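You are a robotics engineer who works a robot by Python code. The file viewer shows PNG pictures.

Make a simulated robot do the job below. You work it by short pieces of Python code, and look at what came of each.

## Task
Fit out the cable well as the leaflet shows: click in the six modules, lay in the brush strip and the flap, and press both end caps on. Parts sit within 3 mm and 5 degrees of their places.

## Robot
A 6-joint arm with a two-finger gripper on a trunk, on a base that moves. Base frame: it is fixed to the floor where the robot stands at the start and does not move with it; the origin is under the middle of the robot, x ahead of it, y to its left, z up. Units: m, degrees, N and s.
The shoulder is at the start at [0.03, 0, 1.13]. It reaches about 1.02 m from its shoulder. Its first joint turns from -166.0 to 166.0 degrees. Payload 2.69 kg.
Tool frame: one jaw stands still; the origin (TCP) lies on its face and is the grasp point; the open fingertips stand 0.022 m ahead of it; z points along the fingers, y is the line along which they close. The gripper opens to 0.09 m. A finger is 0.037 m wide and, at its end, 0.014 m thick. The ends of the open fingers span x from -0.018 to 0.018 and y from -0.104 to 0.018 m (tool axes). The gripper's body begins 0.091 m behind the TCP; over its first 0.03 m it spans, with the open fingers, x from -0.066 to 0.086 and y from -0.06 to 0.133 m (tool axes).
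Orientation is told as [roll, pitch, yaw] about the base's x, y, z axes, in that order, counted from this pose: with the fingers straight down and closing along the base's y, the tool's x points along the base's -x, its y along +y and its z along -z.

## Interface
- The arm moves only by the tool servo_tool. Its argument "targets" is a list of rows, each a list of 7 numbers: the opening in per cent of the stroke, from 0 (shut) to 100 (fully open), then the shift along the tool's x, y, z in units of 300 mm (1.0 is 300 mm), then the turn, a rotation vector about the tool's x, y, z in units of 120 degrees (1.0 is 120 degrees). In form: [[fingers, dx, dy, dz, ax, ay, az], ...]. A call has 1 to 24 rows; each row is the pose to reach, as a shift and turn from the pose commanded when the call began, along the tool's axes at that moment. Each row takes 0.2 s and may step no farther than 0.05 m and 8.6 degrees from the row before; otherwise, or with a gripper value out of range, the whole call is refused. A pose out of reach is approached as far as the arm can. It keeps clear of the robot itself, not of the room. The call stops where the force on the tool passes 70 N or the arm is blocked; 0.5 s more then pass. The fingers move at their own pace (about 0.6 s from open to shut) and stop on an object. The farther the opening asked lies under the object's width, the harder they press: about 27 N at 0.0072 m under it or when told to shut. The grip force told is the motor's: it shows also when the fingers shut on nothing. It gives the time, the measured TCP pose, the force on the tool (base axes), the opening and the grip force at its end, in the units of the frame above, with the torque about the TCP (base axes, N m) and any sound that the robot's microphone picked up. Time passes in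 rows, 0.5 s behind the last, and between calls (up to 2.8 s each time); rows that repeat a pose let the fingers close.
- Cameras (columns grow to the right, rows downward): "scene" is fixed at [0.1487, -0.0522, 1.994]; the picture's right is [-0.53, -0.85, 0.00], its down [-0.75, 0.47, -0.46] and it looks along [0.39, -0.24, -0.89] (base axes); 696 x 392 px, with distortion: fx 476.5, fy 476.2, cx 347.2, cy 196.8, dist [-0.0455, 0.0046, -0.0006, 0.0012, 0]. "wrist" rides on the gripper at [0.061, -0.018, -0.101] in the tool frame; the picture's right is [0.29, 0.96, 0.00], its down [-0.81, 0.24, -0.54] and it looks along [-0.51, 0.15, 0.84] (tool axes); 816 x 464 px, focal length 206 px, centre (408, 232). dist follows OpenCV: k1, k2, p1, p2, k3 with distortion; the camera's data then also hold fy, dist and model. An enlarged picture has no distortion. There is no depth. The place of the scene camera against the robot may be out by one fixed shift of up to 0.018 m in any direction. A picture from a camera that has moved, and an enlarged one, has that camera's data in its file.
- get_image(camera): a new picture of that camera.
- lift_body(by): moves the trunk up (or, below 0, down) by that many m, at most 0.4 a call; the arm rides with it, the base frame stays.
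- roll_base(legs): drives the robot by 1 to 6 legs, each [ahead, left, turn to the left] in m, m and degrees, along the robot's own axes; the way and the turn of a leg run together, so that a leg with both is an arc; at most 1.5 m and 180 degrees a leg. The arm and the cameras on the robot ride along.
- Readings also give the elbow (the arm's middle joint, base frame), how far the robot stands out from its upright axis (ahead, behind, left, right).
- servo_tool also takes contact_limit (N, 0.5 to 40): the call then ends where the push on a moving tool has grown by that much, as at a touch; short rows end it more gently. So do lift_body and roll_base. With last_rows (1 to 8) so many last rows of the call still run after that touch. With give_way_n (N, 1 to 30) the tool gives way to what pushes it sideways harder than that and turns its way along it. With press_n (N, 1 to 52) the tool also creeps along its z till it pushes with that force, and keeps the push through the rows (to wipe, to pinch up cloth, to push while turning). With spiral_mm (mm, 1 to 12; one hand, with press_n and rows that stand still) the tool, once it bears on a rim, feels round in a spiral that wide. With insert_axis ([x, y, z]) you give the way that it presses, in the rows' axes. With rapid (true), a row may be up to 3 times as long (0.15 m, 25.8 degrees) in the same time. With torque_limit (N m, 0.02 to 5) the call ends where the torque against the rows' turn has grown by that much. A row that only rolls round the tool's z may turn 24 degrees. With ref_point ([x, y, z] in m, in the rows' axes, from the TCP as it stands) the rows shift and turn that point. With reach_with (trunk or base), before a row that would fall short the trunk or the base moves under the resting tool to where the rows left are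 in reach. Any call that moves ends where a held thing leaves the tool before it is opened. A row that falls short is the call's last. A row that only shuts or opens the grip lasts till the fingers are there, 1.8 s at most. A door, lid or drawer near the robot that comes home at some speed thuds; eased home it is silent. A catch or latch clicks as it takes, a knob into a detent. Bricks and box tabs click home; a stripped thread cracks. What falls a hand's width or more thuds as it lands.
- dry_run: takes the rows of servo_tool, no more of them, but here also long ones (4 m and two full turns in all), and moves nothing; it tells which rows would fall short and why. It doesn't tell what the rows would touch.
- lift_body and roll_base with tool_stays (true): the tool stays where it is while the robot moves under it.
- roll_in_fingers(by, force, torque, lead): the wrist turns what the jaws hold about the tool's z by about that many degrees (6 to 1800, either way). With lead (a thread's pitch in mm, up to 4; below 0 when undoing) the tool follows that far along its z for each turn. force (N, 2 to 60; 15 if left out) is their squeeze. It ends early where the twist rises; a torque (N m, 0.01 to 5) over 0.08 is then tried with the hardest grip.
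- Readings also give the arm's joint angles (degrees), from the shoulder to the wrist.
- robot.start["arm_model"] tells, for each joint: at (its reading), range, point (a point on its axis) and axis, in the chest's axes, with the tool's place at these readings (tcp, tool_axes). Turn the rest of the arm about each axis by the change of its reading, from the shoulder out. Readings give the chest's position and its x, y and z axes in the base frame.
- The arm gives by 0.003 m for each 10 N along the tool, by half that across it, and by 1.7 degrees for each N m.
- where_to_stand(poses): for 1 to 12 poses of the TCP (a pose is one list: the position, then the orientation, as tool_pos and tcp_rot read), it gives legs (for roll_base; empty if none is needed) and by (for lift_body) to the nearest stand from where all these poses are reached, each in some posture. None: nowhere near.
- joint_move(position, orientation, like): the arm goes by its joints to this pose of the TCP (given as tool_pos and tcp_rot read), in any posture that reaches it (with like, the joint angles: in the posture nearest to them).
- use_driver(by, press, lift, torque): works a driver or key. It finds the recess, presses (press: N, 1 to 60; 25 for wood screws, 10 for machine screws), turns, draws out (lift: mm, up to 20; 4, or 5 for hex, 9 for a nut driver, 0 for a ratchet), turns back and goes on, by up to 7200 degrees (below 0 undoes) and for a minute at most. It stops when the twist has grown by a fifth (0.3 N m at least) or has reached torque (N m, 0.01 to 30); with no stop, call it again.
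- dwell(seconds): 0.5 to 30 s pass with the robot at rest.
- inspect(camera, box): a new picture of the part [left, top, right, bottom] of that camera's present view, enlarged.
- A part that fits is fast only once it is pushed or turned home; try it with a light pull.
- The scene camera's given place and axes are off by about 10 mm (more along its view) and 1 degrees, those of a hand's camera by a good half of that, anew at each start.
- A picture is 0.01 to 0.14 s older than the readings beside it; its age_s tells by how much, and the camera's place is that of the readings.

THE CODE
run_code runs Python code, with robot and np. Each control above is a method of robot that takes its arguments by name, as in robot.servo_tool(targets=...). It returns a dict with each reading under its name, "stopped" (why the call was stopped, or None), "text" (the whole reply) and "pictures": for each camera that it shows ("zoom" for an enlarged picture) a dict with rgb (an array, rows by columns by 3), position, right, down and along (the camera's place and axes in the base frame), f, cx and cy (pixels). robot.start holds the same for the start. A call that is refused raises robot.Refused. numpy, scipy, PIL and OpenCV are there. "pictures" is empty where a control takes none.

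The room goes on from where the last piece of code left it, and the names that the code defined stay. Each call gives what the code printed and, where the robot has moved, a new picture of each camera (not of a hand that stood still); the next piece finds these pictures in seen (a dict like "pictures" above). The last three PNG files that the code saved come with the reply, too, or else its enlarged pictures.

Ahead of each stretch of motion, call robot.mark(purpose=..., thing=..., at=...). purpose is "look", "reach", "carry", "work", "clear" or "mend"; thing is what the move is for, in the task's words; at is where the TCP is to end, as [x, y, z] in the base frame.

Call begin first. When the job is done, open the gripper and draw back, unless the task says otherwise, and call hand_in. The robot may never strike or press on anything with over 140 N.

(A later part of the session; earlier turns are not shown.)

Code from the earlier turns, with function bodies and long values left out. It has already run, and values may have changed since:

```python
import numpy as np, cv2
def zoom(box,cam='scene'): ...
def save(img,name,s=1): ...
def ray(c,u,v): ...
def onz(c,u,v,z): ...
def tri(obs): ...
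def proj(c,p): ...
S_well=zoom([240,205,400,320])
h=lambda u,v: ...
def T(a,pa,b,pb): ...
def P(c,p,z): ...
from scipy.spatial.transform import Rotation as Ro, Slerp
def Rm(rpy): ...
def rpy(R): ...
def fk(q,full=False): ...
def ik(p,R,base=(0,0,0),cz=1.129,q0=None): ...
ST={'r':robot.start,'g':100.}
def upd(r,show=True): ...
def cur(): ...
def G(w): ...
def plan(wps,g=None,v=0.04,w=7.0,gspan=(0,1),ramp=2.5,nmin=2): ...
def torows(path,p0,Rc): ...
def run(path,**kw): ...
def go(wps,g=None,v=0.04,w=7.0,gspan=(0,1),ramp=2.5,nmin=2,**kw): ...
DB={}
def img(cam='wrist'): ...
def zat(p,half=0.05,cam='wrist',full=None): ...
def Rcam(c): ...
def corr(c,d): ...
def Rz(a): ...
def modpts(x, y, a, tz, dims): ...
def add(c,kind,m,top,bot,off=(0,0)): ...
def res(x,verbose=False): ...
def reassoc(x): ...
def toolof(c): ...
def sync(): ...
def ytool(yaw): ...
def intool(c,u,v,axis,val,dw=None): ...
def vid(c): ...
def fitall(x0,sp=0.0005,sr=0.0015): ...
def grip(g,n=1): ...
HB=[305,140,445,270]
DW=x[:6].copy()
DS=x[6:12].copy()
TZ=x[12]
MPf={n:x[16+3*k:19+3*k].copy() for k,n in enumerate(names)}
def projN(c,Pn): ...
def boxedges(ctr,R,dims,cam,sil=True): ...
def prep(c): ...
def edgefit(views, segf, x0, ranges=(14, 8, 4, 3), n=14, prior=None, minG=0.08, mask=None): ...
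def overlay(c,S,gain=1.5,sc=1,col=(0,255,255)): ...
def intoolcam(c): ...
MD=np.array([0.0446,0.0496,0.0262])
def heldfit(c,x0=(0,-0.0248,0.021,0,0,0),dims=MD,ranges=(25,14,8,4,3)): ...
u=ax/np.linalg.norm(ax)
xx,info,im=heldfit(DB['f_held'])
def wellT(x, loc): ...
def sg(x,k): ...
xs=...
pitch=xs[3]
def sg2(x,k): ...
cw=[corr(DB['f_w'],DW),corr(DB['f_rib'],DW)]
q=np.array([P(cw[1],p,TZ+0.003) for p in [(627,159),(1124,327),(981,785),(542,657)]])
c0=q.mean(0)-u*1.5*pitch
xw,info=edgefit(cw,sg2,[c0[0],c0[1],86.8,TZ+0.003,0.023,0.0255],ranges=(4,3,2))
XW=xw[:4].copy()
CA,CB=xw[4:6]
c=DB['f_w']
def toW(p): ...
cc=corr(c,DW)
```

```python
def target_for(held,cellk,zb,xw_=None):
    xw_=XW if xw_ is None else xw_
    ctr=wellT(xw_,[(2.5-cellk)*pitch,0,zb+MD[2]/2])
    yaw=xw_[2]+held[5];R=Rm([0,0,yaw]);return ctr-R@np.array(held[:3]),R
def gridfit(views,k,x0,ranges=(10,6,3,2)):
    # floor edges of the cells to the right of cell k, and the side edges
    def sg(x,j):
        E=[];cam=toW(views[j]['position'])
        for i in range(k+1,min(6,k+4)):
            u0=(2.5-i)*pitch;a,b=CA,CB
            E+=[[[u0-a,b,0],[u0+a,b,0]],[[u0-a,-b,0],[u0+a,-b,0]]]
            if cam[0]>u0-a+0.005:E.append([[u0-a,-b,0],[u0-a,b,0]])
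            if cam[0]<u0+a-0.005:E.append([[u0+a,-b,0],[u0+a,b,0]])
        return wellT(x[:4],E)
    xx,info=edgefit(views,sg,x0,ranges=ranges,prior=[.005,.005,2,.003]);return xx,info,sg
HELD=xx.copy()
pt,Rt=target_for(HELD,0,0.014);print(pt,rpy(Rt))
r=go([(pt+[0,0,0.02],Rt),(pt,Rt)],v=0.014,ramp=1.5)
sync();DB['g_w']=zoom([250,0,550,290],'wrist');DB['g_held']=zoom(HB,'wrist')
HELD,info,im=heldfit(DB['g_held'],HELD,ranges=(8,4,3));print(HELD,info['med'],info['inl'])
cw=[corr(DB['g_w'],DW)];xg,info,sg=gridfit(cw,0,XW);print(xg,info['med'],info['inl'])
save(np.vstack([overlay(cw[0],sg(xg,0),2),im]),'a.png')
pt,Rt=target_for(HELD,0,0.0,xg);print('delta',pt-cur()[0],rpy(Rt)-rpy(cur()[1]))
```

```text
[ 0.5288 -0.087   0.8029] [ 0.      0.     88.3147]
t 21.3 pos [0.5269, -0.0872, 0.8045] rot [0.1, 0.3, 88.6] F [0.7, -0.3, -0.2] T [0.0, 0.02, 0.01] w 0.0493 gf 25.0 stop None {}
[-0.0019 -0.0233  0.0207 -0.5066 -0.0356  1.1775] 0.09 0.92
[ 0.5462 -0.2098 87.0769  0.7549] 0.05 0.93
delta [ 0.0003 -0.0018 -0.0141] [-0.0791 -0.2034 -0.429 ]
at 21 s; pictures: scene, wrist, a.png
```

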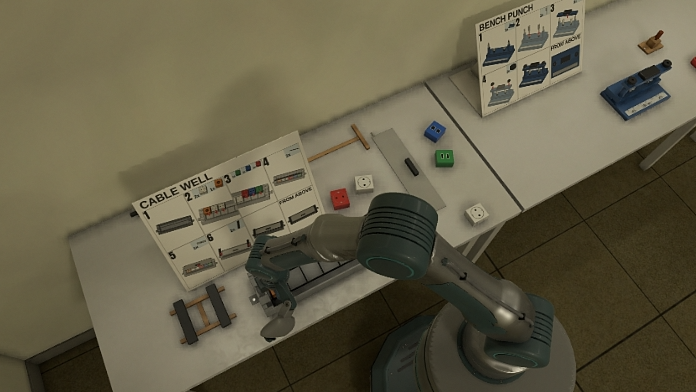

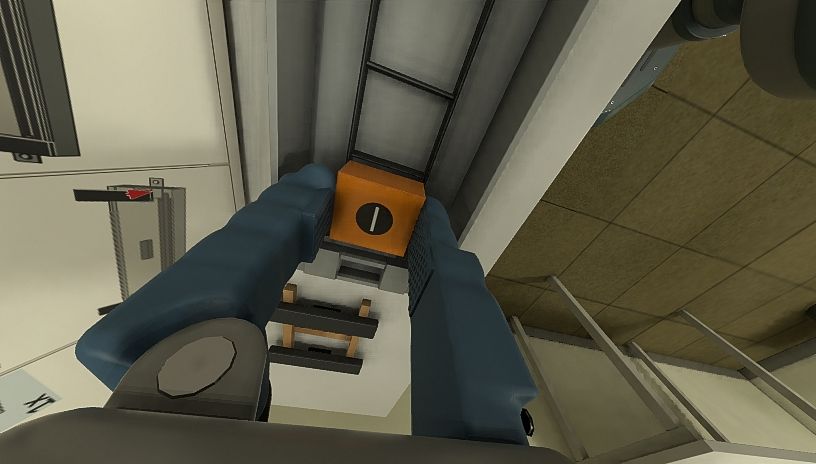

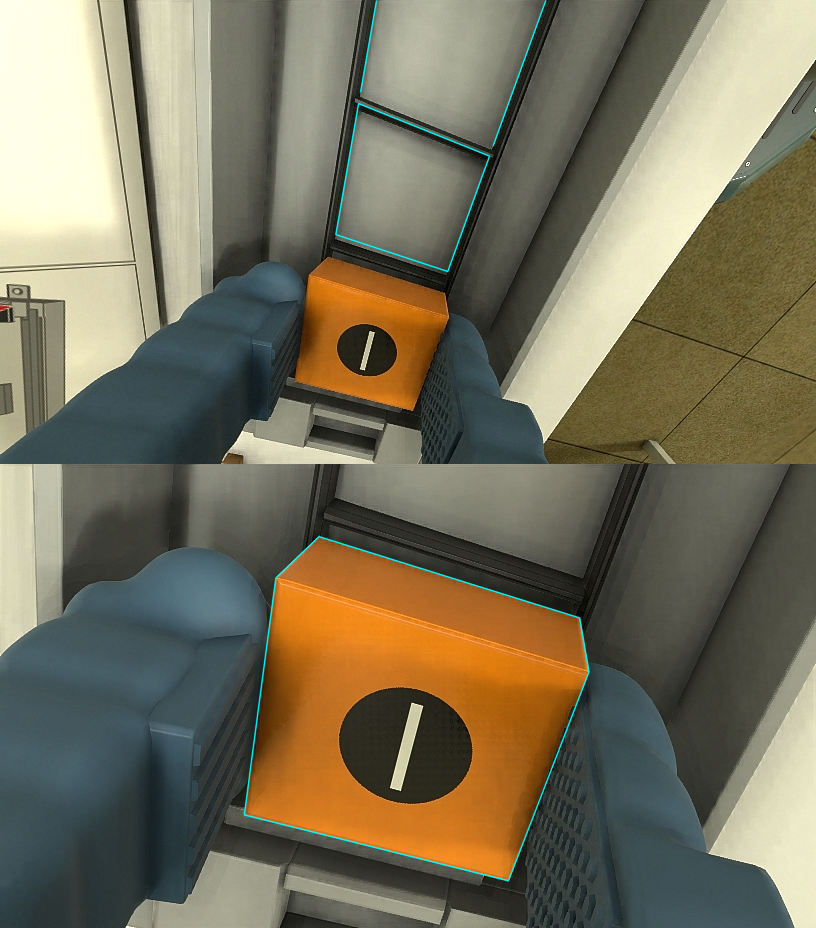

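```python
MD=np.array([0.0448,0.0498,0.0264])
HELD,info,im=heldfit(DB['g_held'],HELD,dims=MD,ranges=(4,3));print(HELD)
def insert(pt,Rt,lim=22,over=0.004):
    p,R=cur()
    path=[(np.array([pt[0],pt[1],p[2]-0.002]),Rt,ST['g'])]
    z=p[2]-0.002;zs=np.linspace(z,pt[2]-over,int(np.ceil((z-pt[2]+over)/0.003))+1)[1:]
    path+=[(np.array([pt[0],pt[1],zz]),Rt,ST['g']) for zz in zs]
    r=robot.servo_tool(targets=torows(path,p,R),contact_limit=lim);upd(r);return r
pt,Rt=target_for(HELD,0,0.0,xg)
robot.mark(purpose='work',thing='orange module',at=list(pt))
r=insert(pt,Rt);print(r['text']);print(pt)
sync();DB['h_w']=zoom([250,0,550,290],'wrist');DB['h_held']=zoom(HB,'wrist')
cw=[corr(DB['h_w'],DW)];xg2,info,sg=gridfit(cw,0,XW);print(xg2,info['med'],info['inl'])
save(np.vstack([overlay(cw[0],sg(xg2,0),2),np.clip(DB['h_held']['rgb']*1.8,0,255).astype(np.uint8)]),'a.png')
```

```text
[-0.0021 -0.0233  0.0213 -0.503  -0.1237  1.1766]
t 22.9 pos [0.528, -0.0878, 0.7926] rot [-0.7, -0.3, 88.1] F [-2.9, 1.4, 14.7] T [-0.06, -0.15, 0.07] w 0.0487 gf 24.6 stop None {'heard': 'snap'}
time_s: 22.9
tool_pos: [0.528, -0.0878, 0.7926]
tcp_rot: [-0.7, -0.3, 88.1]
wrist_force: [-2.9, 1.4, 14.7]
torque: [-0.06, -0.15, 0.07]
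grip_width: 0.0487
gripper_force: 24.6
joint angles: [-43.1, 38.8, 0.0, 107.6, -0.5, 32.9, -44.9]
elbow: [0.3477, -0.2527, 1.322]
joints allow a turn about the tool's z of: [210.0, -120.0]
trunk travel left (down, up): [-0.099, 0.441]
robot x, y, heading: [0.1086, -0.4452, -0.3]
stands out: [0.486, 0.27, 0.458, 0.27]
chest position: [0.1101, -0.4448, 1.029]
chest axes: [[1.0, -0.007, -0.0014], [0.007, 1.0, -0.0015], [0.0014, 0.0015, 1.0]]
heard: snap
[ 0.5291 -0.0885  0.7894]
[ 0.5458 -0.2093 87.0795  0.7563] 0.03 0.94
at 23 s; pictures: scene, wrist, a.png
```

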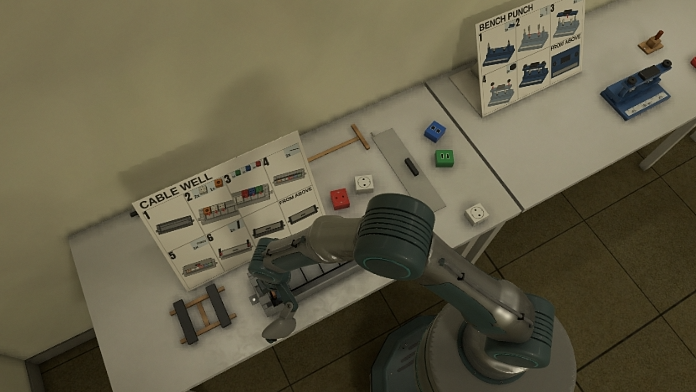

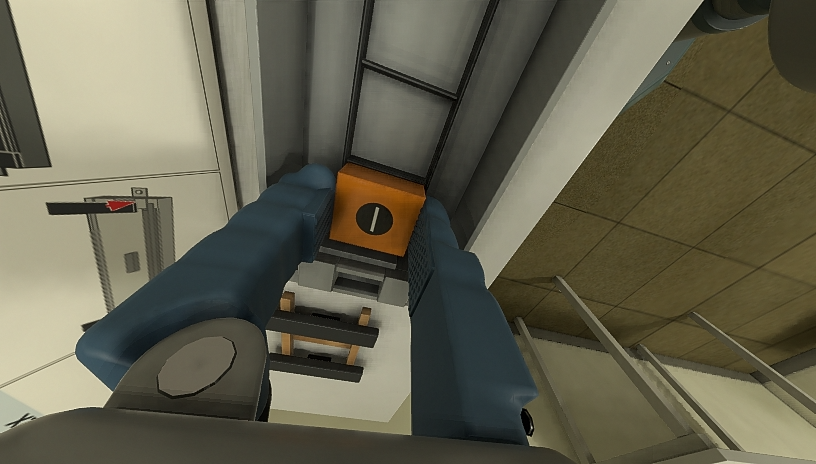

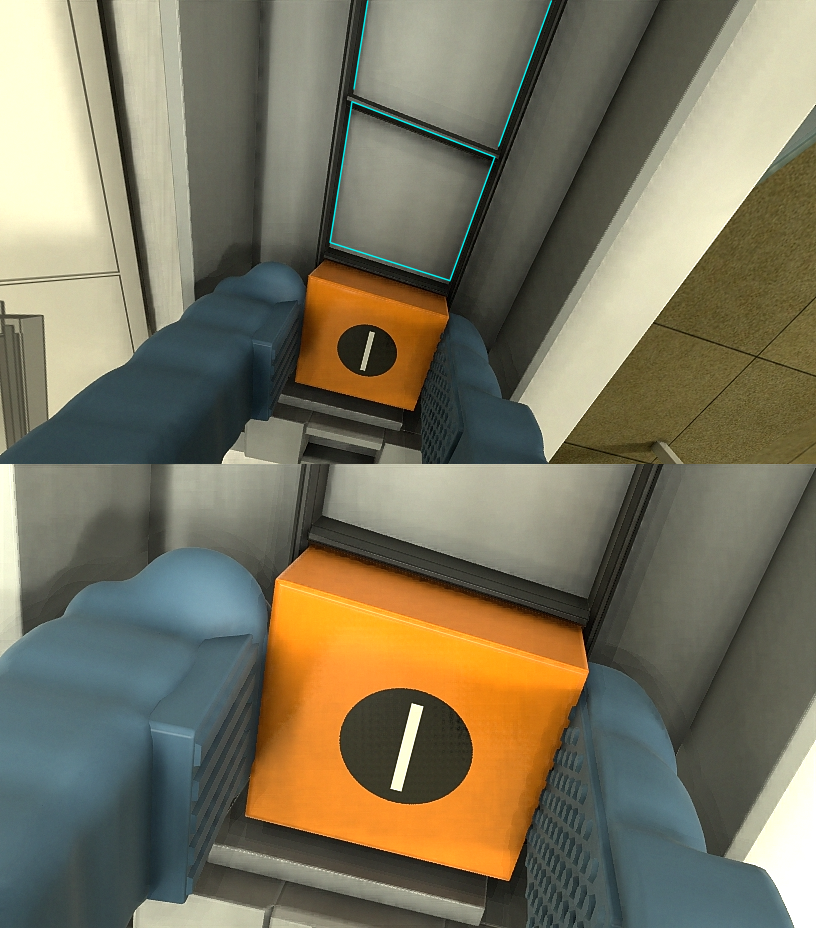

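```python
def topfit(c,x0,ranges=(10,6,3,2)):
    # top face + two upright edges of a module, world frame: x,y,ztop,yaw(short side)
    cc=corr(c,DW);a,b=MD[0]/2,MD[1]/2
    E=np.array([[[a,-b,0],[a,b,0]],[[-a,b,0],[a,b,0]],[[-a,-b,0],[a,-b,0]],[[-a,b,0],[-a,b,-.012]],[[-a,-b,0],[-a,-b,-.012]]])
    sf=lambda x,k:E@Rz(x[3]).T+x[:3]
    xx,info=edgefit([cc],sf,x0,ranges=ranges,prior=[.003,.003,.003,2]);return xx,info,overlay(cc,sf(xx,0))
def toW(p,xw_=None):
    w_=XW if xw_ is None else xw_
    a=np.radians(w_[2]);d=np.array(p)-[w_[0],w_[1],w_[3]];return np.array([d[0]*np.cos(a)+d[1]*np.sin(a),d[0]*np.sin(a)-d[1]*np.cos(a),d[2]])
x0_=np.r_[wellT(xg2,[2.5*pitch,0,MD[2]]),xg2[2]]
xt,info,im=topfit(DB['h_held'],x0_);print(toW(xt[:3],xg2)-[2.5*pitch,0,MD[2]],xt[3]-xg2[2],info['med'],info['inl']);save(im,'a.png')
p,R=cur();print(toW(p+R@HELD[:3],xg2)-[2.5*pitch,0,MD[2]/2])
```

```text
[ 0.0012 -0.0002  0.0024] 0.11584273955725166 0.15 0.89
[ 0.0012 -0.0001  0.0022]
at 23 s; pictures: a.png
```

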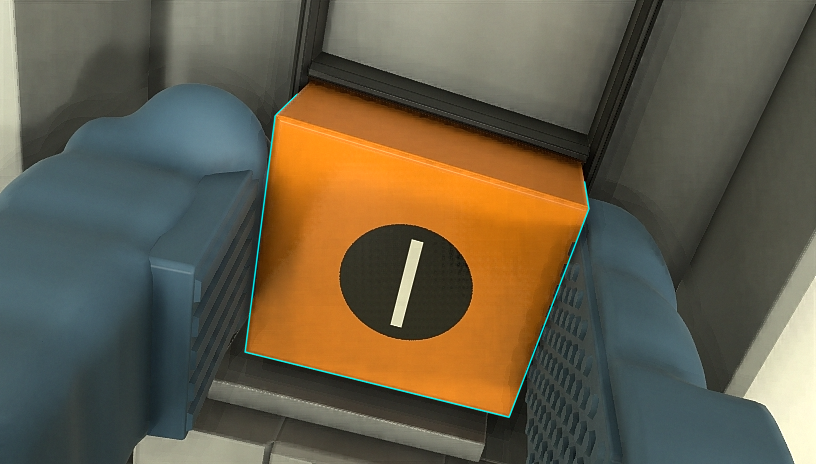

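```python
def grid6(views,k,x0):
    def sg(x,j):
        E=[];cam=toW(views[j]['position'])
        for i in range(k+1,min(6,k+4)):
            u0=(2.5-i)*x[6];a,b=x[7],CB
            E+=[[[u0-a,b,0],[u0+a,b,0]],[[u0-a,-b,0],[u0+a,-b,0]]]
            if cam[0]>u0-a+0.005:E.append([[u0-a,-b,0],[u0-a,b,0]])
            if cam[0]<u0+a-0.005:E.append([[u0+a,-b,0],[u0+a,b,0]])
        E=np.array(E);o=np.array([(2.5-k)*x[6],0,0])
        E=(E-o)@Ro.from_euler('xy',x[4:6],degrees=True).as_matrix().T+[(2.5-k)*pitch,0,0]
        return wellT(x[:4],E)
    return edgefit(views,sg,np.r_[x0[:4],0,0,pitch,CA],ranges=(6,3,2),prior=[.005,.005,2,.003,1,1,.001,.001])
for k in ['f_w','g_w','h_w']:
    xx,info=grid6([corr(DB[k],DW)],0,XW);print(k,xx,info['med'],info['inl'])
print(toW(xt[:3],xx)-[2.5*pitch,0,MD[2]])
c=corr(DB['f_rib'],DW)
print('ridge',[toW(P(c,p,XW[3]+zz)) for zz in (0.005,0.006,0.007,0.008) for p in [(622,116),(1146,297),(529,691),(982,820)]])
```

```text
f_w [ 0.5461 -0.2087 87.0268  0.755  -0.0136 -0.132   0.049   0.023 ] 0.04 1.0
g_w [ 0.5462 -0.2089 87.0711  0.7549  0.0429 -0.0614  0.0492  0.0239] 0.03 1.0
Traceback (most recent call last):
  File "code31", line 14, in <module>
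    xx,info=grid6([corr(DB[k],DW)],0,XW);print(k,xx,info['med'],info['inl'])
            ~~~~~^^^^^^^^^^^^^^^^^^^^^^^
  File "code31", line 12, in grid6
    return edgefit(views,sg,np.r_[x0[:4],0,0,pitch,CA],ranges=(6,3,2),prior=[.005,.005,2,.003,1,1,.001,.001])
  File "code23", line 42, in edgefit
    s=least_squares(f,x,loss='cauchy',f_scale=max(.7,rg/5),x_scale='jac');x=s.x
  File "code23", line 39, in f
    out=[(((projN(c,pts(x,k)[0])-t)*nr).sum(1))[ok] for k,(c,(t,nr,ok)) in enumerate(zip(views,data))]
            ~~~~~~~~~~~~~~~~~~~~^~
ValueError: operands could not be broadcast together with shapes (154,2) (140,2)
at 23 s; pictures: none, as the robot has not moved
```

```python
def grid6(views,k,x0):
    def sg(x,j):
        E=[];cam=toW(views[j]['position'])
        for i in range(k+1,min(6,k+4)):
            u0=(2.5-i)*x[6];a,b=x[7],CB;uc=(2.5-i)*pitch
            E+=[[[u0-a,b,0],[u0+a,b,0]],[[u0-a,-b,0],[u0+a,-b,0]]]
            if cam[0]>uc-CA+0.005:E.append([[u0-a,-b,0],[u0-a,b,0]])
            if cam[0]<uc+CA-0.005:E.append([[u0+a,-b,0],[u0+a,b,0]])
        E=np.array(E);o=np.array([(2.5-k)*x[6],0,0])
        E=(E-o)@Ro.from_euler('xy',x[4:6],degrees=True).as_matrix().T+[(2.5-k)*pitch,0,0]
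        return wellT(x[:4],E)
    return (*edgefit(views,sg,np.r_[x0[:4],0,0,pitch,CA],ranges=(6,3,2),prior=[.005,.005,2,.003,1,1,.001,.001]),sg)
DB['h_rib']=zoom([330,40,480,200],'wrist')
cw=[corr(DB['h_w'],DW),corr(DB['h_rib'],DW)]
xx,info,sg=grid6(cw,0,xg2);print(xx,info['med'],info['inl'])
print(toW(xt[:3],xx)-[2.5*pitch,0,MD[2]])
save(overlay(cw[1],sg(xx,1),2.5,2),'a.png')
c=corr(DB['f_rib'],DW)
for zz in (0.004,0.006,0.008,0.01):print('ridge',zz,[toW(P(c,p,XW[3]+zz))[:2] for p in [(622,116),(1146,297),(529,691),(982,820)]])
```

```text
[ 0.5458 -0.2085 87.105   0.7563  0.0322 -0.0366  0.0491  0.0238] 0.12 1.0
[ 0.0004 -0.0001  0.0023]
ridge 0.004 [array([0.0484, 0.0257]), array([ 0.0484, -0.0259]), array([0.0996, 0.0256]), array([ 0.0993, -0.0261])]
ridge 0.006 [array([0.0486, 0.0254]), array([ 0.0485, -0.0256]), array([0.0992, 0.0253]), array([ 0.0989, -0.0258])]
ridge 0.008 [array([0.0487, 0.0252]), array([ 0.0487, -0.0253]), array([0.0988, 0.0251]), array([ 0.0985, -0.0255])]
ridge 0.01 [array([0.0489, 0.0249]), array([ 0.0488, -0.025 ]), array([0.0984, 0.0248]), array([ 0.0981, -0.0252])]
at 23 s; pictures: a.png
```

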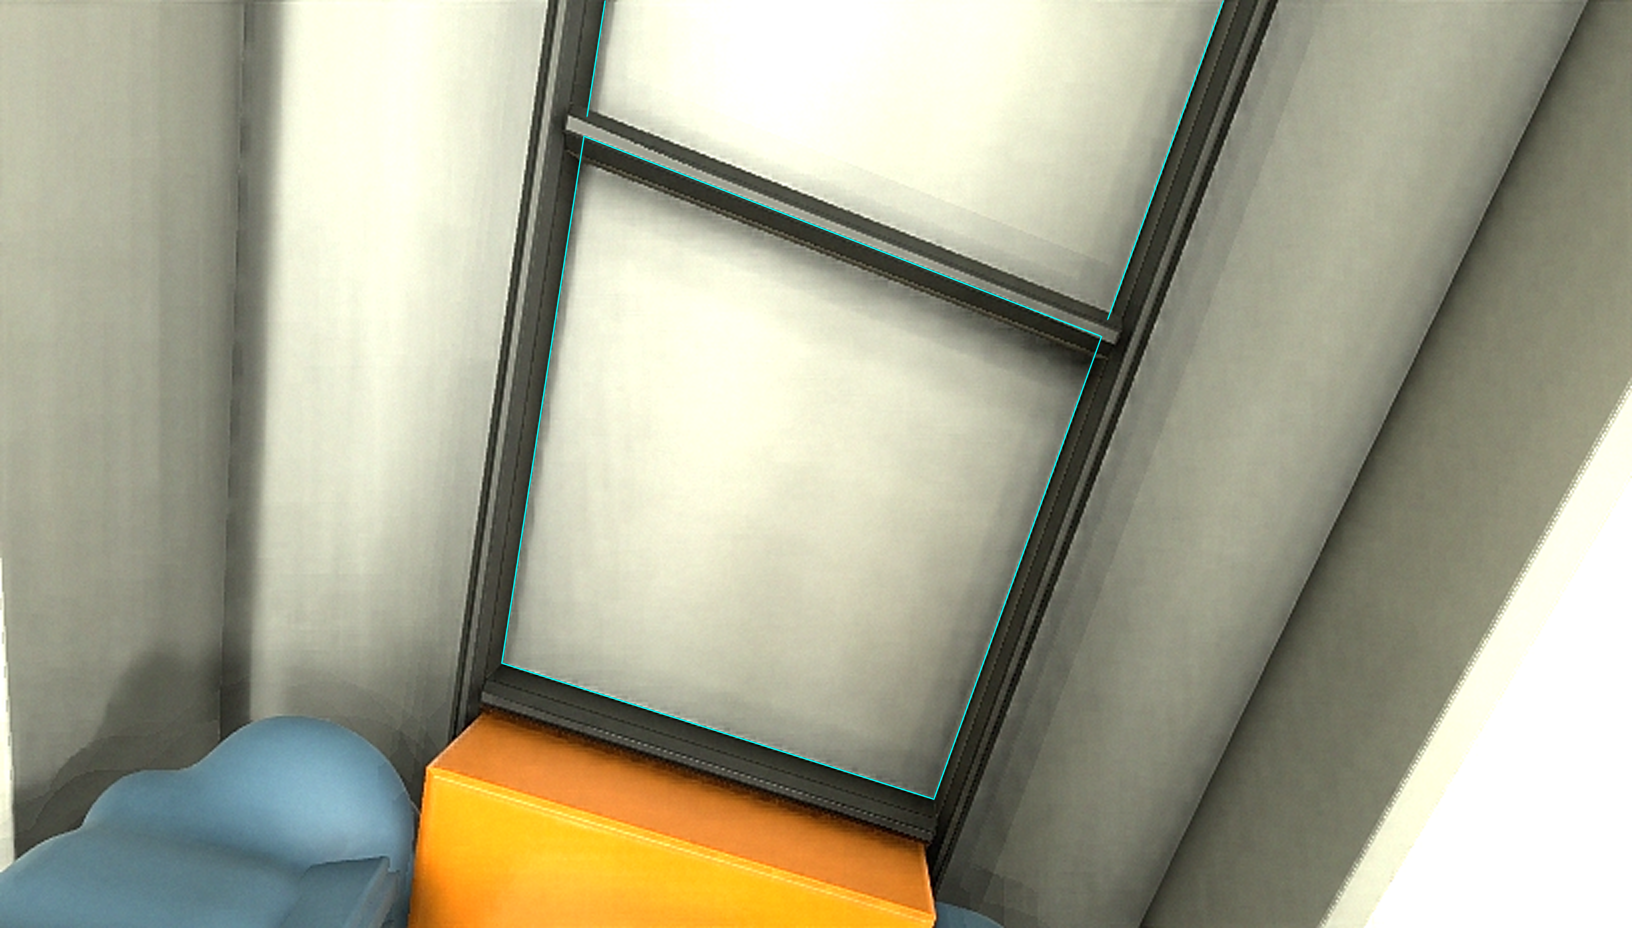

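```python
def gridfit(views,k,x0,ranges=(10,6,3,2)):
    def sg(x,j):
        E=[];cam=toW(views[j]['position'])
        for i in range(k+1,min(6,k+4)):
            u0=(2.5-i)*pitch;a,b=CA,CB
            E+=[[[u0-a,b,0],[u0+a,b,0]],[[u0-a,-b,0],[u0+a,-b,0]]]
            if cam[0]<u0+a-0.005:E.append([[u0+a,-b,0],[u0+a,b,0]])
        return wellT(x[:4],E)
    xx,info=edgefit(views,sg,x0,ranges=ranges,prior=[.005,.005,2,.003]);return xx,info,sg
def seat(k,xw0):
    a=zoom([250,0,550,290],'wrist');b=zoom(HB,'wrist')
    xg_,info,sg=gridfit([corr(a,DW)],k,xw0)
    xt,i2,im=topfit(b,np.r_[wellT(xg_,[(2.5-k)*pitch,0,MD[2]+.002]),xg_[2]])
    print('grid',xg_,info['med'],info['inl'],'module off',toW(xt[:3],xg_)-[(2.5-k)*pitch,0,MD[2]],round(xt[3]-xg_[2],2),i2['inl'])
    return xg_,im
seat(0,xg2)
r=upd(robot.servo_tool(targets=[[ST['g'],0,0,0.0015/.3,0,0,0],[ST['g'],0,0,0.003/.3,0,0,0]]))
sync();xg3,im=seat(0,xg2);save(im,'a.png');print(cur()[0])
```

```text
grid [ 0.5459 -0.2075 87.0805  0.7562] 0.02 1.0 module off [-0.0005 -0.0002  0.0024] 0.12 0.89
t 23.4 pos [0.528, -0.0878, 0.7925] rot [-0.8, -0.2, 88.1] F [-3.2, 1.4, 22.2] T [-0.11, -0.19, 0.03] w 0.0487 gf 23.9 stop None {}
grid [ 0.546  -0.2075 87.0736  0.7562] 0.03 1.0 module off [-0.0005 -0.0002  0.0023] 0.14 0.89
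[ 0.5284 -0.0869  0.7926]
at 23 s; pictures: scene, wrist, a.png
```

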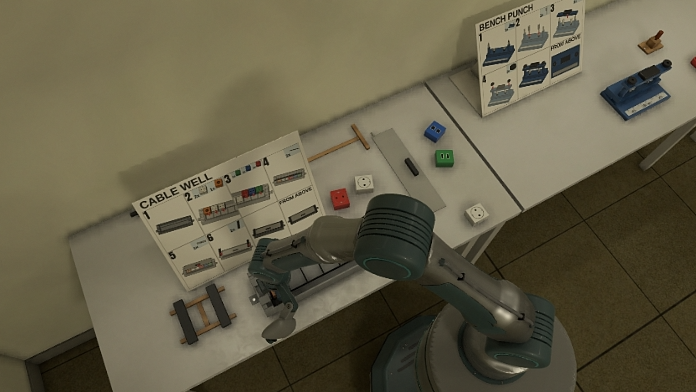

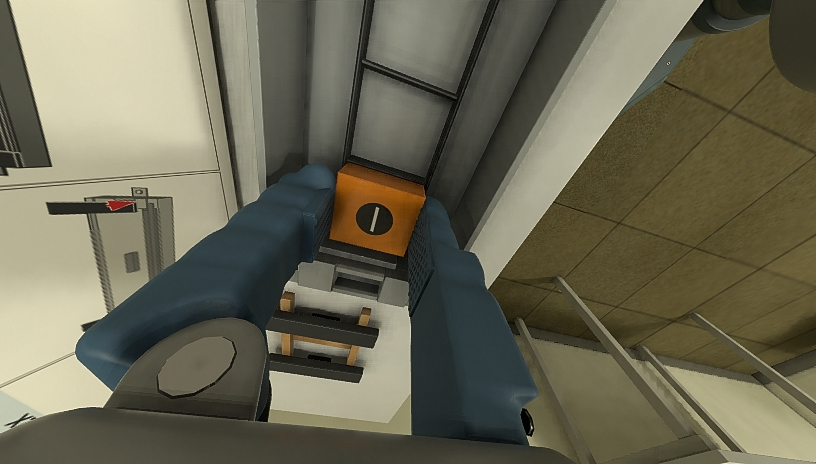

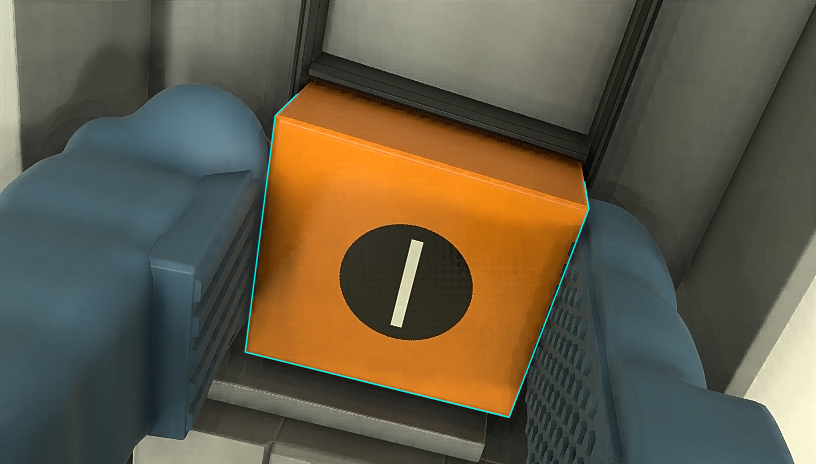

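```python
r=upd(robot.servo_tool(targets=[[ST['g'],0,0,-0.005/.3,0,0,0],[ST['g'],0,0,-0.0098/.3,0,0,0]]))
sync();xg3,im=seat(0,xg2);print(cur()[0])
```

```text
t 24.0 pos [0.5281, -0.0877, 0.7927] rot [-0.4, -0.1, 88.1] F [-0.3, 2.4, -1.1] T [0.03, -0.13, 0.02] w 0.0487 gf 24.4 stop None {}
grid [ 0.546  -0.2083 87.0639  0.7547] 0.02 1.0 module off [-0.0005 -0.0001  0.0024] 0.09 0.88
[ 0.5287 -0.0876  0.7913]
at 24 s; pictures: scene, wrist, 079_zoom.png, 080_zoom.png
```

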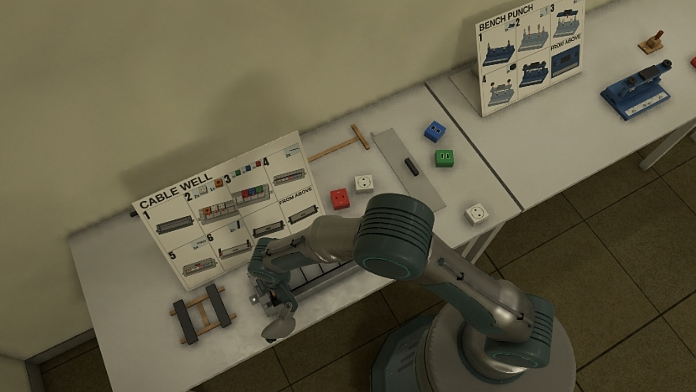

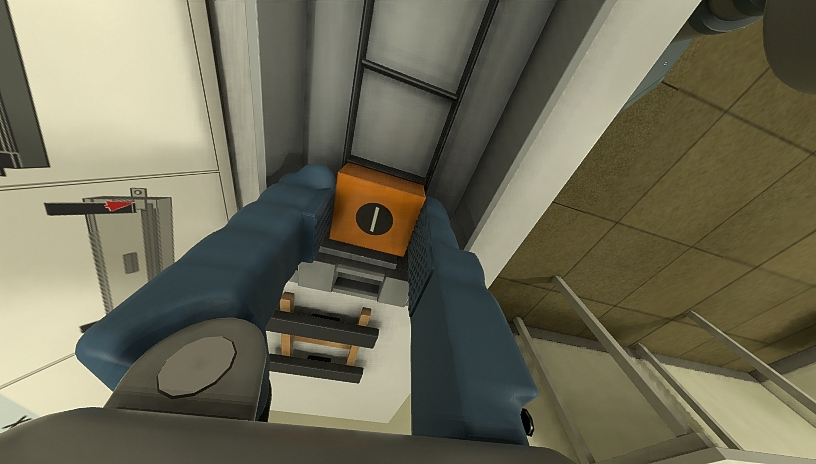

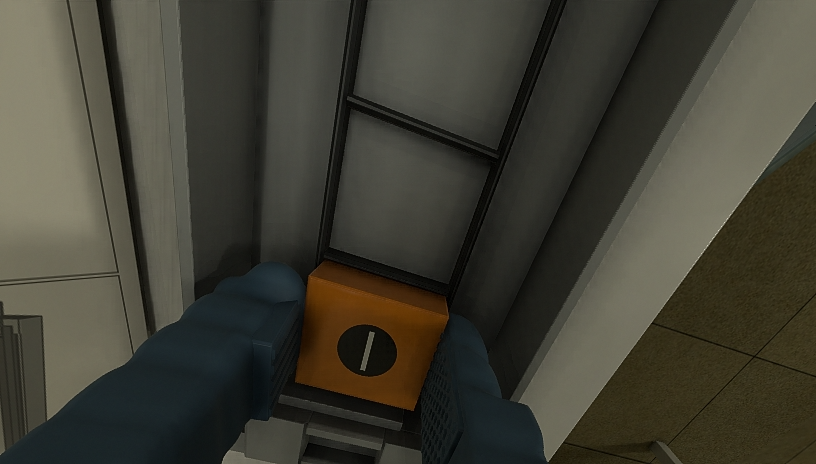

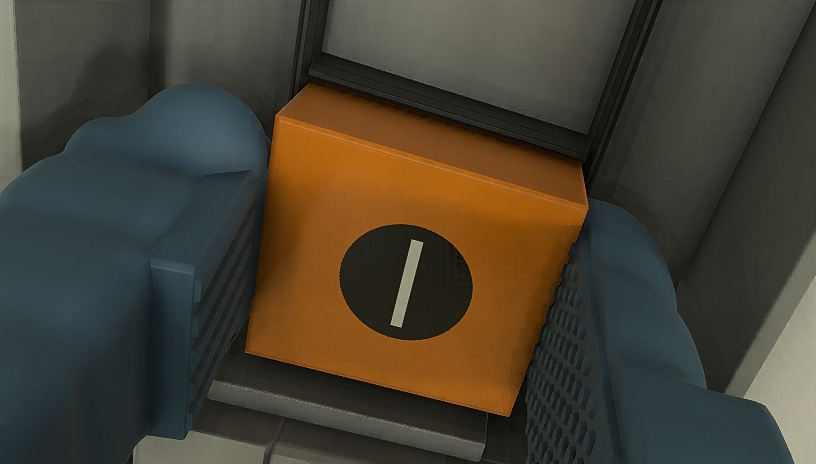

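```python
r=upd(robot.servo_tool(targets=[[ST['g'],0,0,-0.0025/.3,0,0,0]]))
fast=r['wrist_force'][2]<-3.5;print('fast',fast)
def release(w=0.056,dz=0.0,dy=0.0015):
    g=G(w);r=robot.servo_tool(targets=[[g,0,0,-dz/.3,0,0,0],[g,0,dy/.3,-dz/.3,0,0,0]]);ST['g']=g;return upd(r)
def graspose(m,yaw,clear=0.002,dz=0.0345): return np.array([m[0],m[1],TZ+dz])+ytool(yaw)*(0.0233+clear)+Rm([0,0,yaw])@[0.001,0,0]
if fast:
    p,R=cur()
    robot.mark(purpose='clear',thing='orange module',at=list(p+[0,0,0.045]))
    release(0.056)
    m=MPf['white2'];yaw=m[2]+90;pg=graspose(m,yaw)
    robot.mark(purpose='reach',thing='white module',at=list(pg))
    p,R=cur()
    r=go([(p+[0,0,0.042],R),([0.55,-0.19,0.855],[0,0,103]),([0.61,-0.36,0.855],[0,0,134]),(pg+[0,0,0.045],[0,0,yaw])],g=G(0.058),gspan=(.3,.6),v=0.04)
    F=sync();DB['i_full']=F
    DB['i_w2']=zat([m[0],m[1],0.77],0.04,full=F);DB['i_red']=zat([*MPf['red'][:2],0.77],0.04,full=F)
    save(np.hstack([DB['i_w2']['rgb'],DB['i_red']['rgb']]),'a.png')
```

```text
t 24.4 pos [0.5283, -0.0879, 0.7931] rot [-0.1, -0.2, 88.2] F [1.1, 4.1, -8.4] T [0.14, 0.15, 0.09] w 0.0487 gf 24.5 stop None {}
fast True
t 26.6 pos [0.5269, -0.0879, 0.7949] rot [0.0, -0.3, 88.2] F [0.3, -0.8, 1.4] T [0.0, -0.01, 0.02] w 0.0561 gf 0.0 stop None {}
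t 30.4 pos [0.6829, -0.4653, 0.8321] rot [0.2, 0.2, 154.8] F [0.5, -0.4, 0.0] T [-0.02, 0.02, 0.0] w 0.0582 gf 0.1 stop None {}
at 30 s; pictures: scene, wrist, a.png
```

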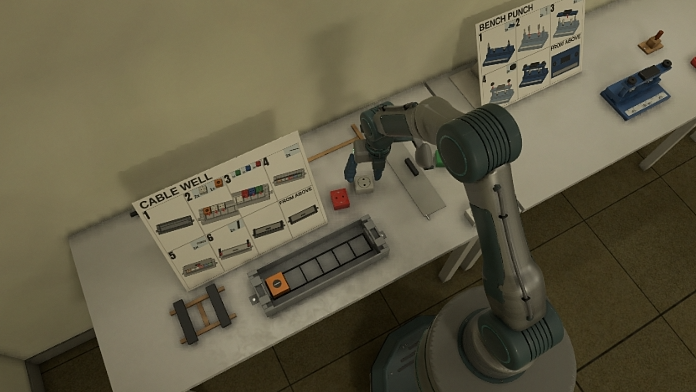

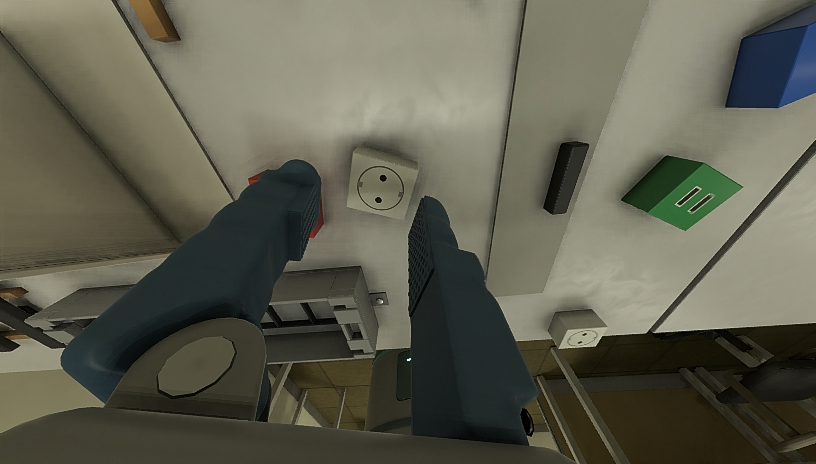

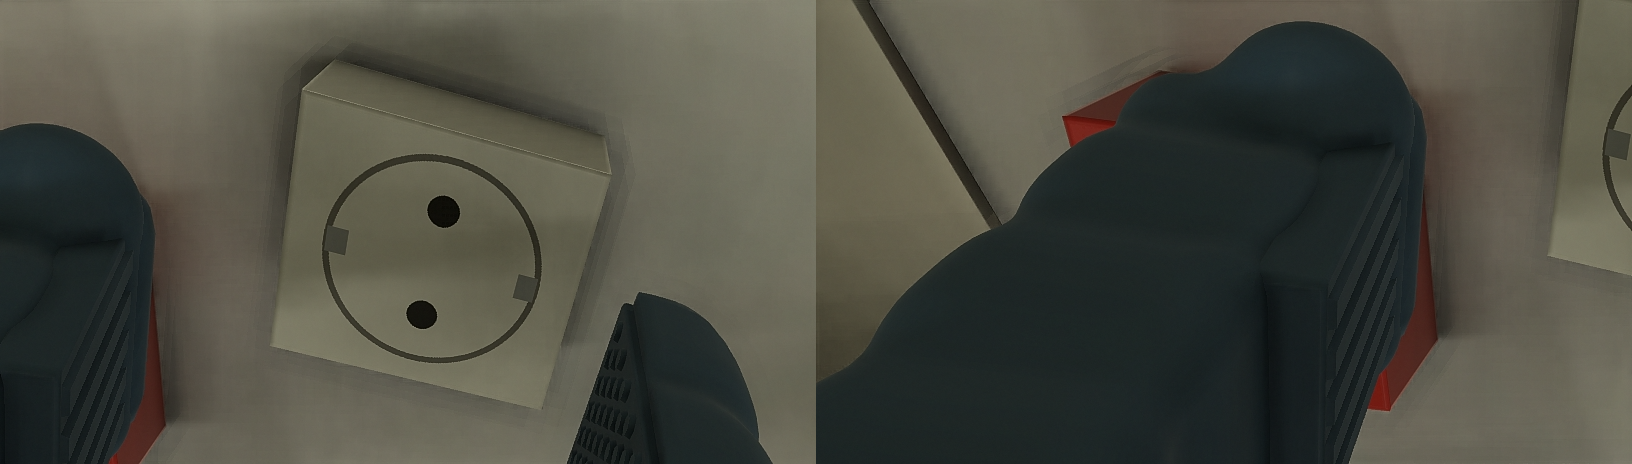

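```python
def tablefit(c,m,ranges=(25,14,8,4,3)):
    cc=corr(c,DW);x0=np.array([m[0],m[1],TZ+MD[2]/2,m[2]+90])
    E=np.array(boxedges(x0[:3],Rz(x0[3]),MD,cc['position']))
    sf=lambda x,k:E@Rz(x[3]).T+x[:3]
    xx,info=edgefit([cc],sf,x0,ranges=ranges,prior=[.005,.005,.003,3]);return xx,info,overlay(cc,sf(xx,0))
def pick(xt,name,clear=0.002):
    yaw=xt[3]+ (0 if abs((xt[3]-rpy(cur()[1])[2]+180)%360-180)<90 else 180)+0.6
    R=Rm([0,0,yaw]);pg=xt[:3]-R@np.array([-0.001,-0.0233-clear,0.0212])
    p=cur()[0];r=go([(np.array([pg[0],pg[1],p[2]-0.014]),R),(pg,R)],v=0.018,ramp=1.5)
    r=grip(G(0.040));sync();return zoom(HB,'wrist')
xt,info,im=tablefit(DB['i_w2'],MPf['white2']);print(xt,info['med'],info['inl'],MPf['white2'])
if info['inl']>0.7:
    c=pick(xt,'white module');HELD,info,im2=heldfit(c,(-.001,-.0233,.0212,0,0,.5),dims=MD,ranges=(14,8,4,3));print(HELD,info['med'],info['inl']);im=np.hstack([im,im2])
save(im,'a.png')
```

```text
[  0.6923  -0.4421   0.7639 155.8842] 0.12 0.91 [ 0.6943 -0.4407 65.2651]
t 31.7 pos [0.6847, -0.465, 0.7865] rot [0.2, -0.1, 156.4] F [0.6, 0.1, 0.4] T [0.03, -0.03, 0.01] w 0.0582 gf 0.0 stop None {}
t 32.5 pos [0.6847, -0.4646, 0.7863] rot [0.2, -0.1, 156.4] F [0.3, -0.1, 0.0] T [-0.01, 0.01, 0.0] w 0.0486 gf 23.8 stop None {}
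[-0.0003 -0.0232  0.0212  0.1677 -0.0684  0.5315] 0.17 0.94
at 33 s; pictures: scene, wrist, a.png
```

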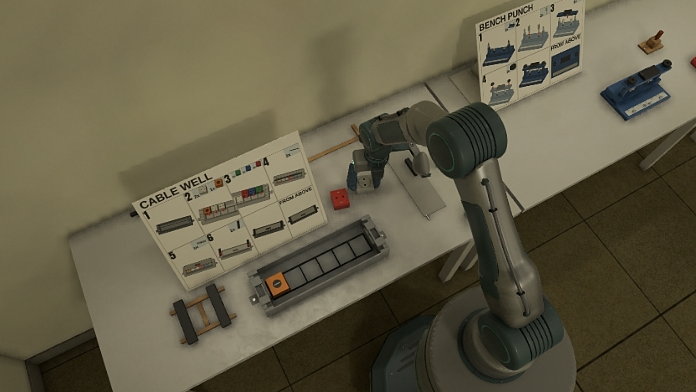

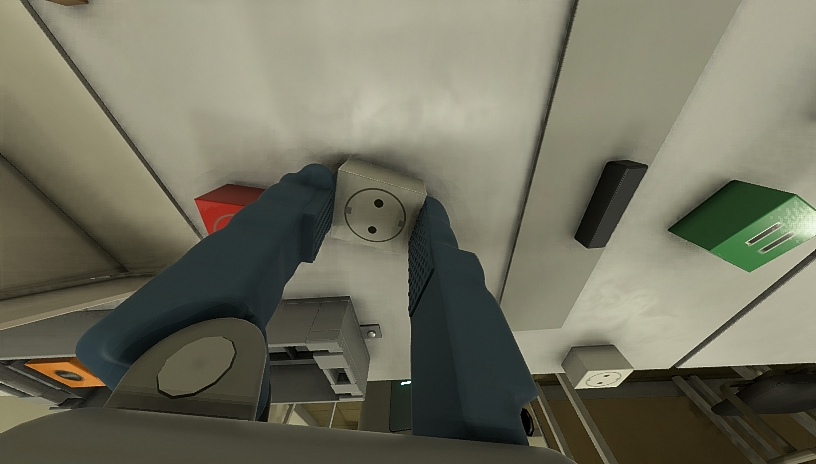

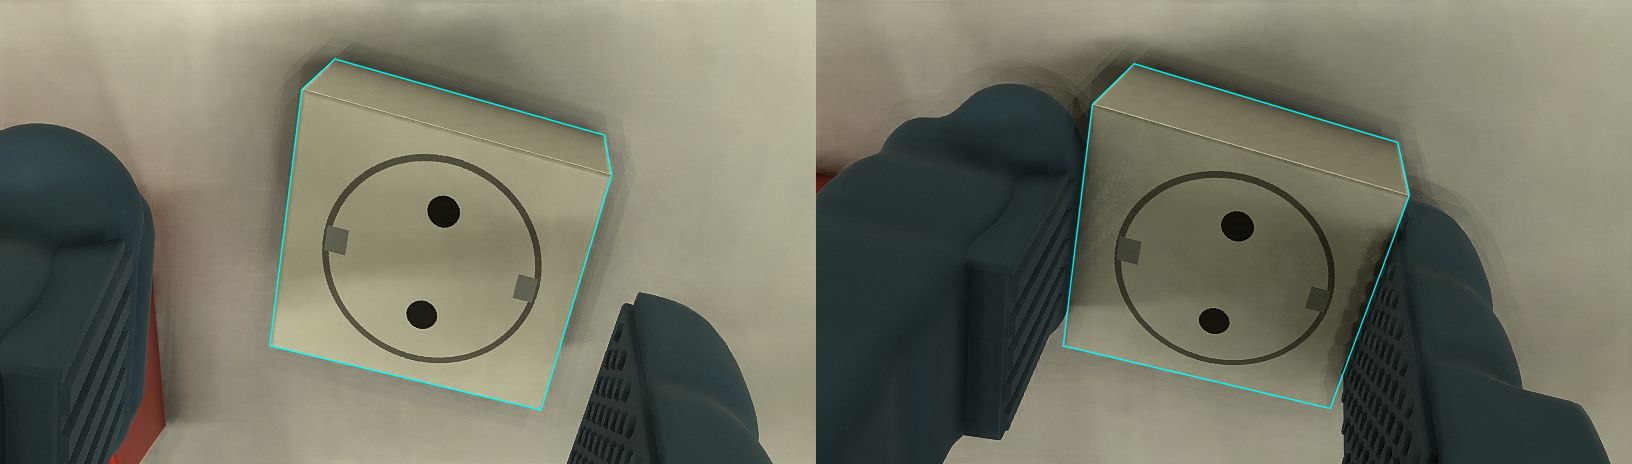

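```python
XW=np.array([0.546,-0.2083,87.07,0.755])
def measure(k):
    global HELD
    sync();a=zoom([250,0,550,290],'wrist');b=zoom(HB,'wrist')
    HELD,info,im=heldfit(b,HELD,dims=MD,ranges=(8,4,3));print('held',HELD,info['med'],info['inl'])
    cw=[corr(a,DW)];xg,i2,sg=gridfit(cw,k,XW);print('grid',xg,i2['med'],i2['inl'],i2['n'])
    save(np.hstack([overlay(cw[0],sg(xg,0),2),im]),'a.png')
    pt,Rt=target_for(HELD,k,0.0022,xg);print('delta',pt-cur()[0],rpy(Rt)-rpy(cur()[1]));return pt,Rt,xg
pt,Rt=target_for(HELD,1,0.036)
robot.mark(purpose='carry',thing='white module',at=list(pt-[0,0,0.034]))
p,R=cur()
r=go([(p+[0,0,0.04],R),([0.61,-0.36,0.855],[0,0,130]),([0.54,-0.20,0.85],[0,0,97]),(pt+[0,0,0.012],Rt),(pt,Rt)],v=0.04)
pt,Rt,xg=measure(1)
```

```text
t 36.6 pos [0.5267, -0.1329, 0.8263] rot [0.1, 0.0, 87.8] F [0.3, 0.4, -0.8] T [0.0, 0.01, -0.02] w 0.0486 gf 24.2 stop None {}
held [-0.0003 -0.0232  0.0213  0.0688 -0.0682  0.5388] 0.12 0.91
grid [ 0.5463 -0.2073 86.9933  0.755 ] 0.04 1.0 69
delta [ 0.0001 -0.     -0.0348] [-0.0249  0.1704 -0.2785]
at 37 s; pictures: scene, wrist, a.png
```

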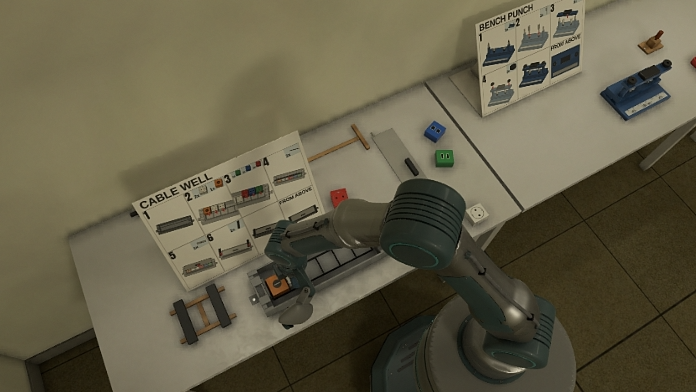

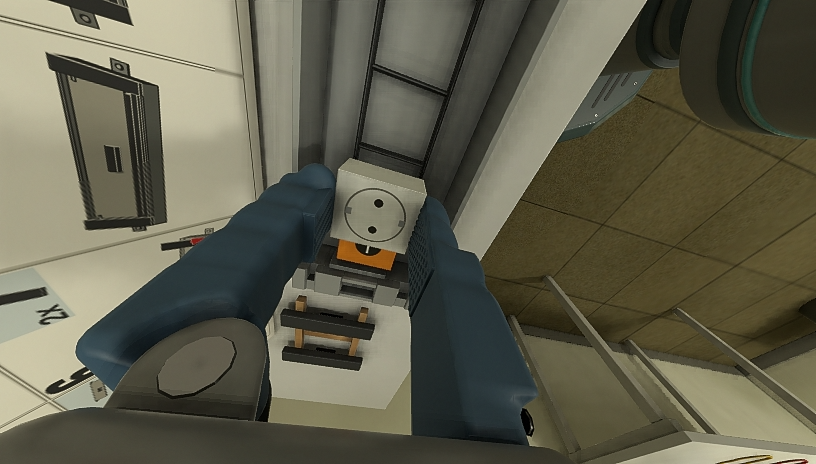

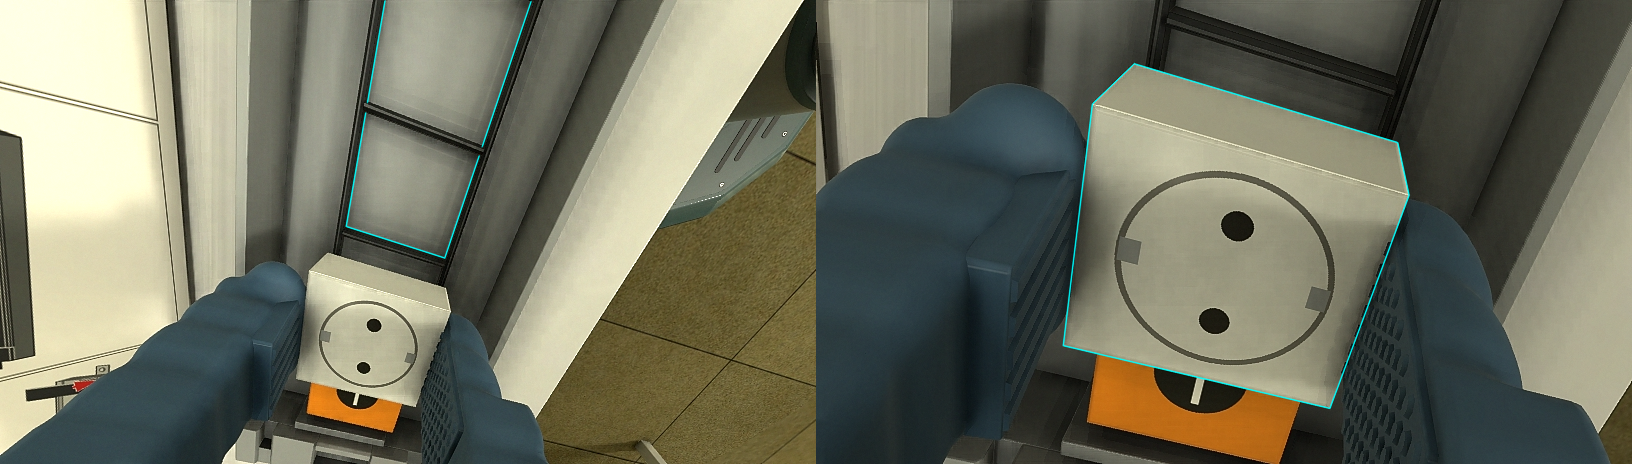

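```python
def insert(pt,Rt,lim=25,over=0.008):
    p,R=cur()
    z=p[2]-0.004;zs=np.linspace(z,pt[2]-over,int(np.ceil((z-pt[2]+over)/0.0045))+1)
    path=[(np.array([pt[0],pt[1],zz]),Rt,ST['g']) for zz in zs]
    r=robot.servo_tool(targets=torows(path,p,R),contact_limit=lim);upd(r);return r
robot.mark(purpose='work',thing='white module',at=list(pt))
r=insert(pt,Rt);sync();xg3,im=seat(1,xg);save(im,'a.png')
```

```text
t 39.5 pos [0.5257, -0.134, 0.7918] rot [-0.1, 0.4, 87.0] F [-3.2, -3.2, 3.8] T [0.02, 0.03, -0.09] w 0.0486 gf 24.0 stop stopped in row 10: the force on the tool changed by as much as was asked; the commanded pose now lies on the row's line, as far along as the tool got {'heard': 'snap'}
grid [ 0.5466 -0.2085 87.0443  0.7552] 0.04 1.0 module off [-0.0003 -0.0001  0.0023] -0.34 0.89
at 39 s; pictures: scene, wrist, a.png
```

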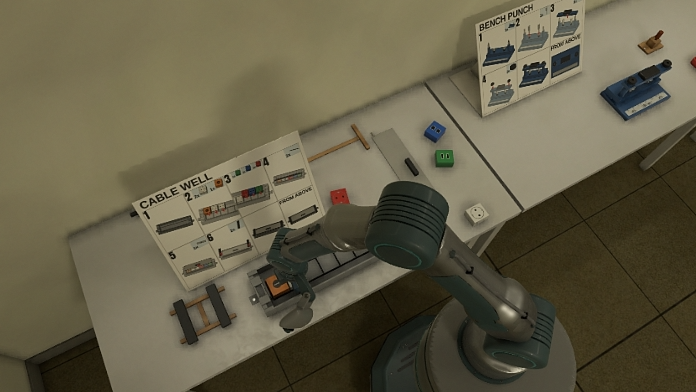

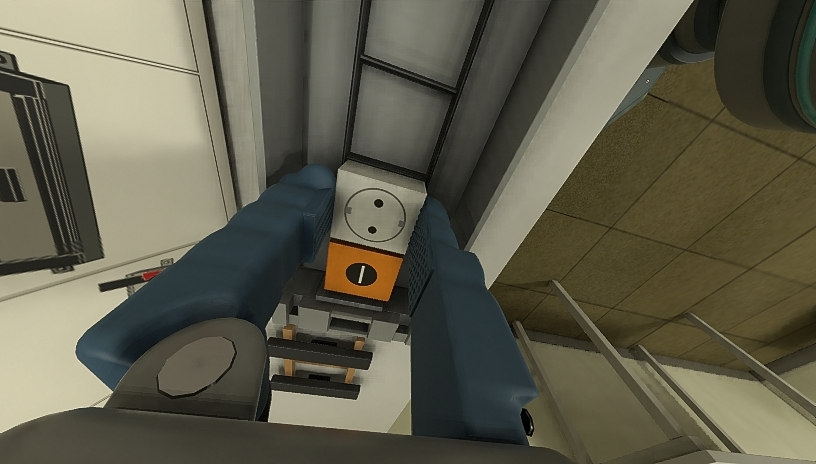

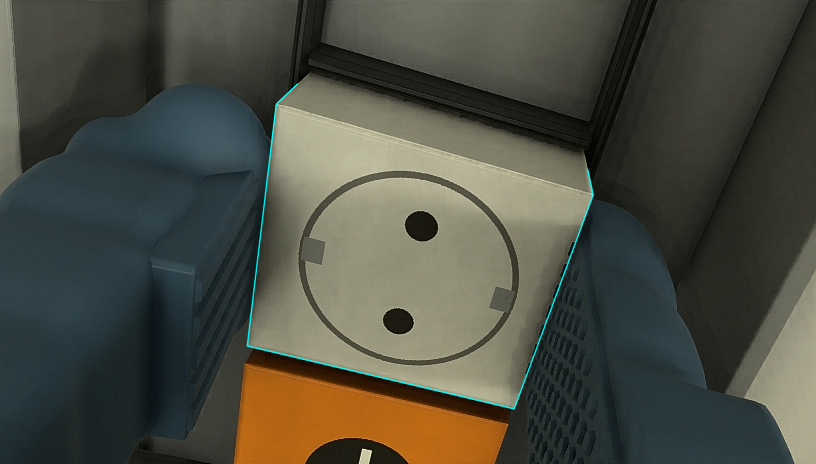

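```python
def fetch(name,thing,via,yaw,prev,w=0.060):
    p,R=cur()
    robot.mark(purpose='clear',thing=prev,at=list(p+[0,0,0.045]))
    release(0.056,dz=0.001)
    m=MPf[name];pg=graspose(m,yaw,clear=0.003)
    robot.mark(purpose='reach',thing=thing,at=list(pg))
    p,R=cur()
    r=go([(p+[0,0,0.042],R)]+via+[(pg+[0,0,0.045],[0,0,yaw])],g=G(w),gspan=(.3,.6),v=0.04)
    F=sync();DB['hov_'+name]=F
    c=zat([m[0],m[1],0.77],0.04,full=F);xt,info,im=tablefit(c,m);print(xt,info['med'],info['inl'],m);save(im,'a.png')
    return xt,info,im
def take(xt,im):
    global HELD
    c=pick(xt,'');HELD,info,im2=heldfit(c,(-.001,-.0233,.0212,0,0,.5),dims=MD,ranges=(14,8,4,3));print(HELD,info['med'],info['inl']);save(np.hstack([im,im2]),'a.png')
xt,info,im=fetch('white1','white module',[([0.51,-0.25,0.855],[0,0,68]),([0.46,-0.52,0.855],[0,0,15])],MPf['white1'][2]-90,'white module')
if info['inl']>0.75: take(xt,im)
```

```text
t 41.0 pos [0.5249, -0.1343, 0.7931] rot [-0.1, 0.4, 87.0] F [-0.9, -0.7, -1.2] T [0.02, -0.04, -0.03] w 0.0553 gf 0.1 stop None {}
t 45.5 pos [0.4528, -0.6334, 0.8286] rot [0.4, 0.1, -1.7] F [0.8, 0.6, 0.4] T [-0.02, 0.01, 0.0] w 0.0594 gf 0.0 stop None {}
[  0.4494  -0.6606   0.7654 178.199 ] 0.32 0.97 [ 0.4479 -0.6607 87.8617]
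t 46.7 pos [0.4478, -0.637, 0.7852] rot [-0.1, -0.1, -1.3] F [-0.1, 0.3, 0.1] T [-0.05, 0.02, -0.02] w 0.0599 gf 0.1 stop None {}
t 47.5 pos [0.4478, -0.6373, 0.7849] rot [0.0, -0.1, -1.4] F [-0.2, 1.1, 0.1] T [0.03, -0.01, -0.02] w 0.0488 gf 24.3 stop None {}
[-0.0012 -0.0233  0.0207 -0.2166 -0.3466  0.8978] 0.43 1.0
at 48 s; pictures: scene, wrist, a.png
```

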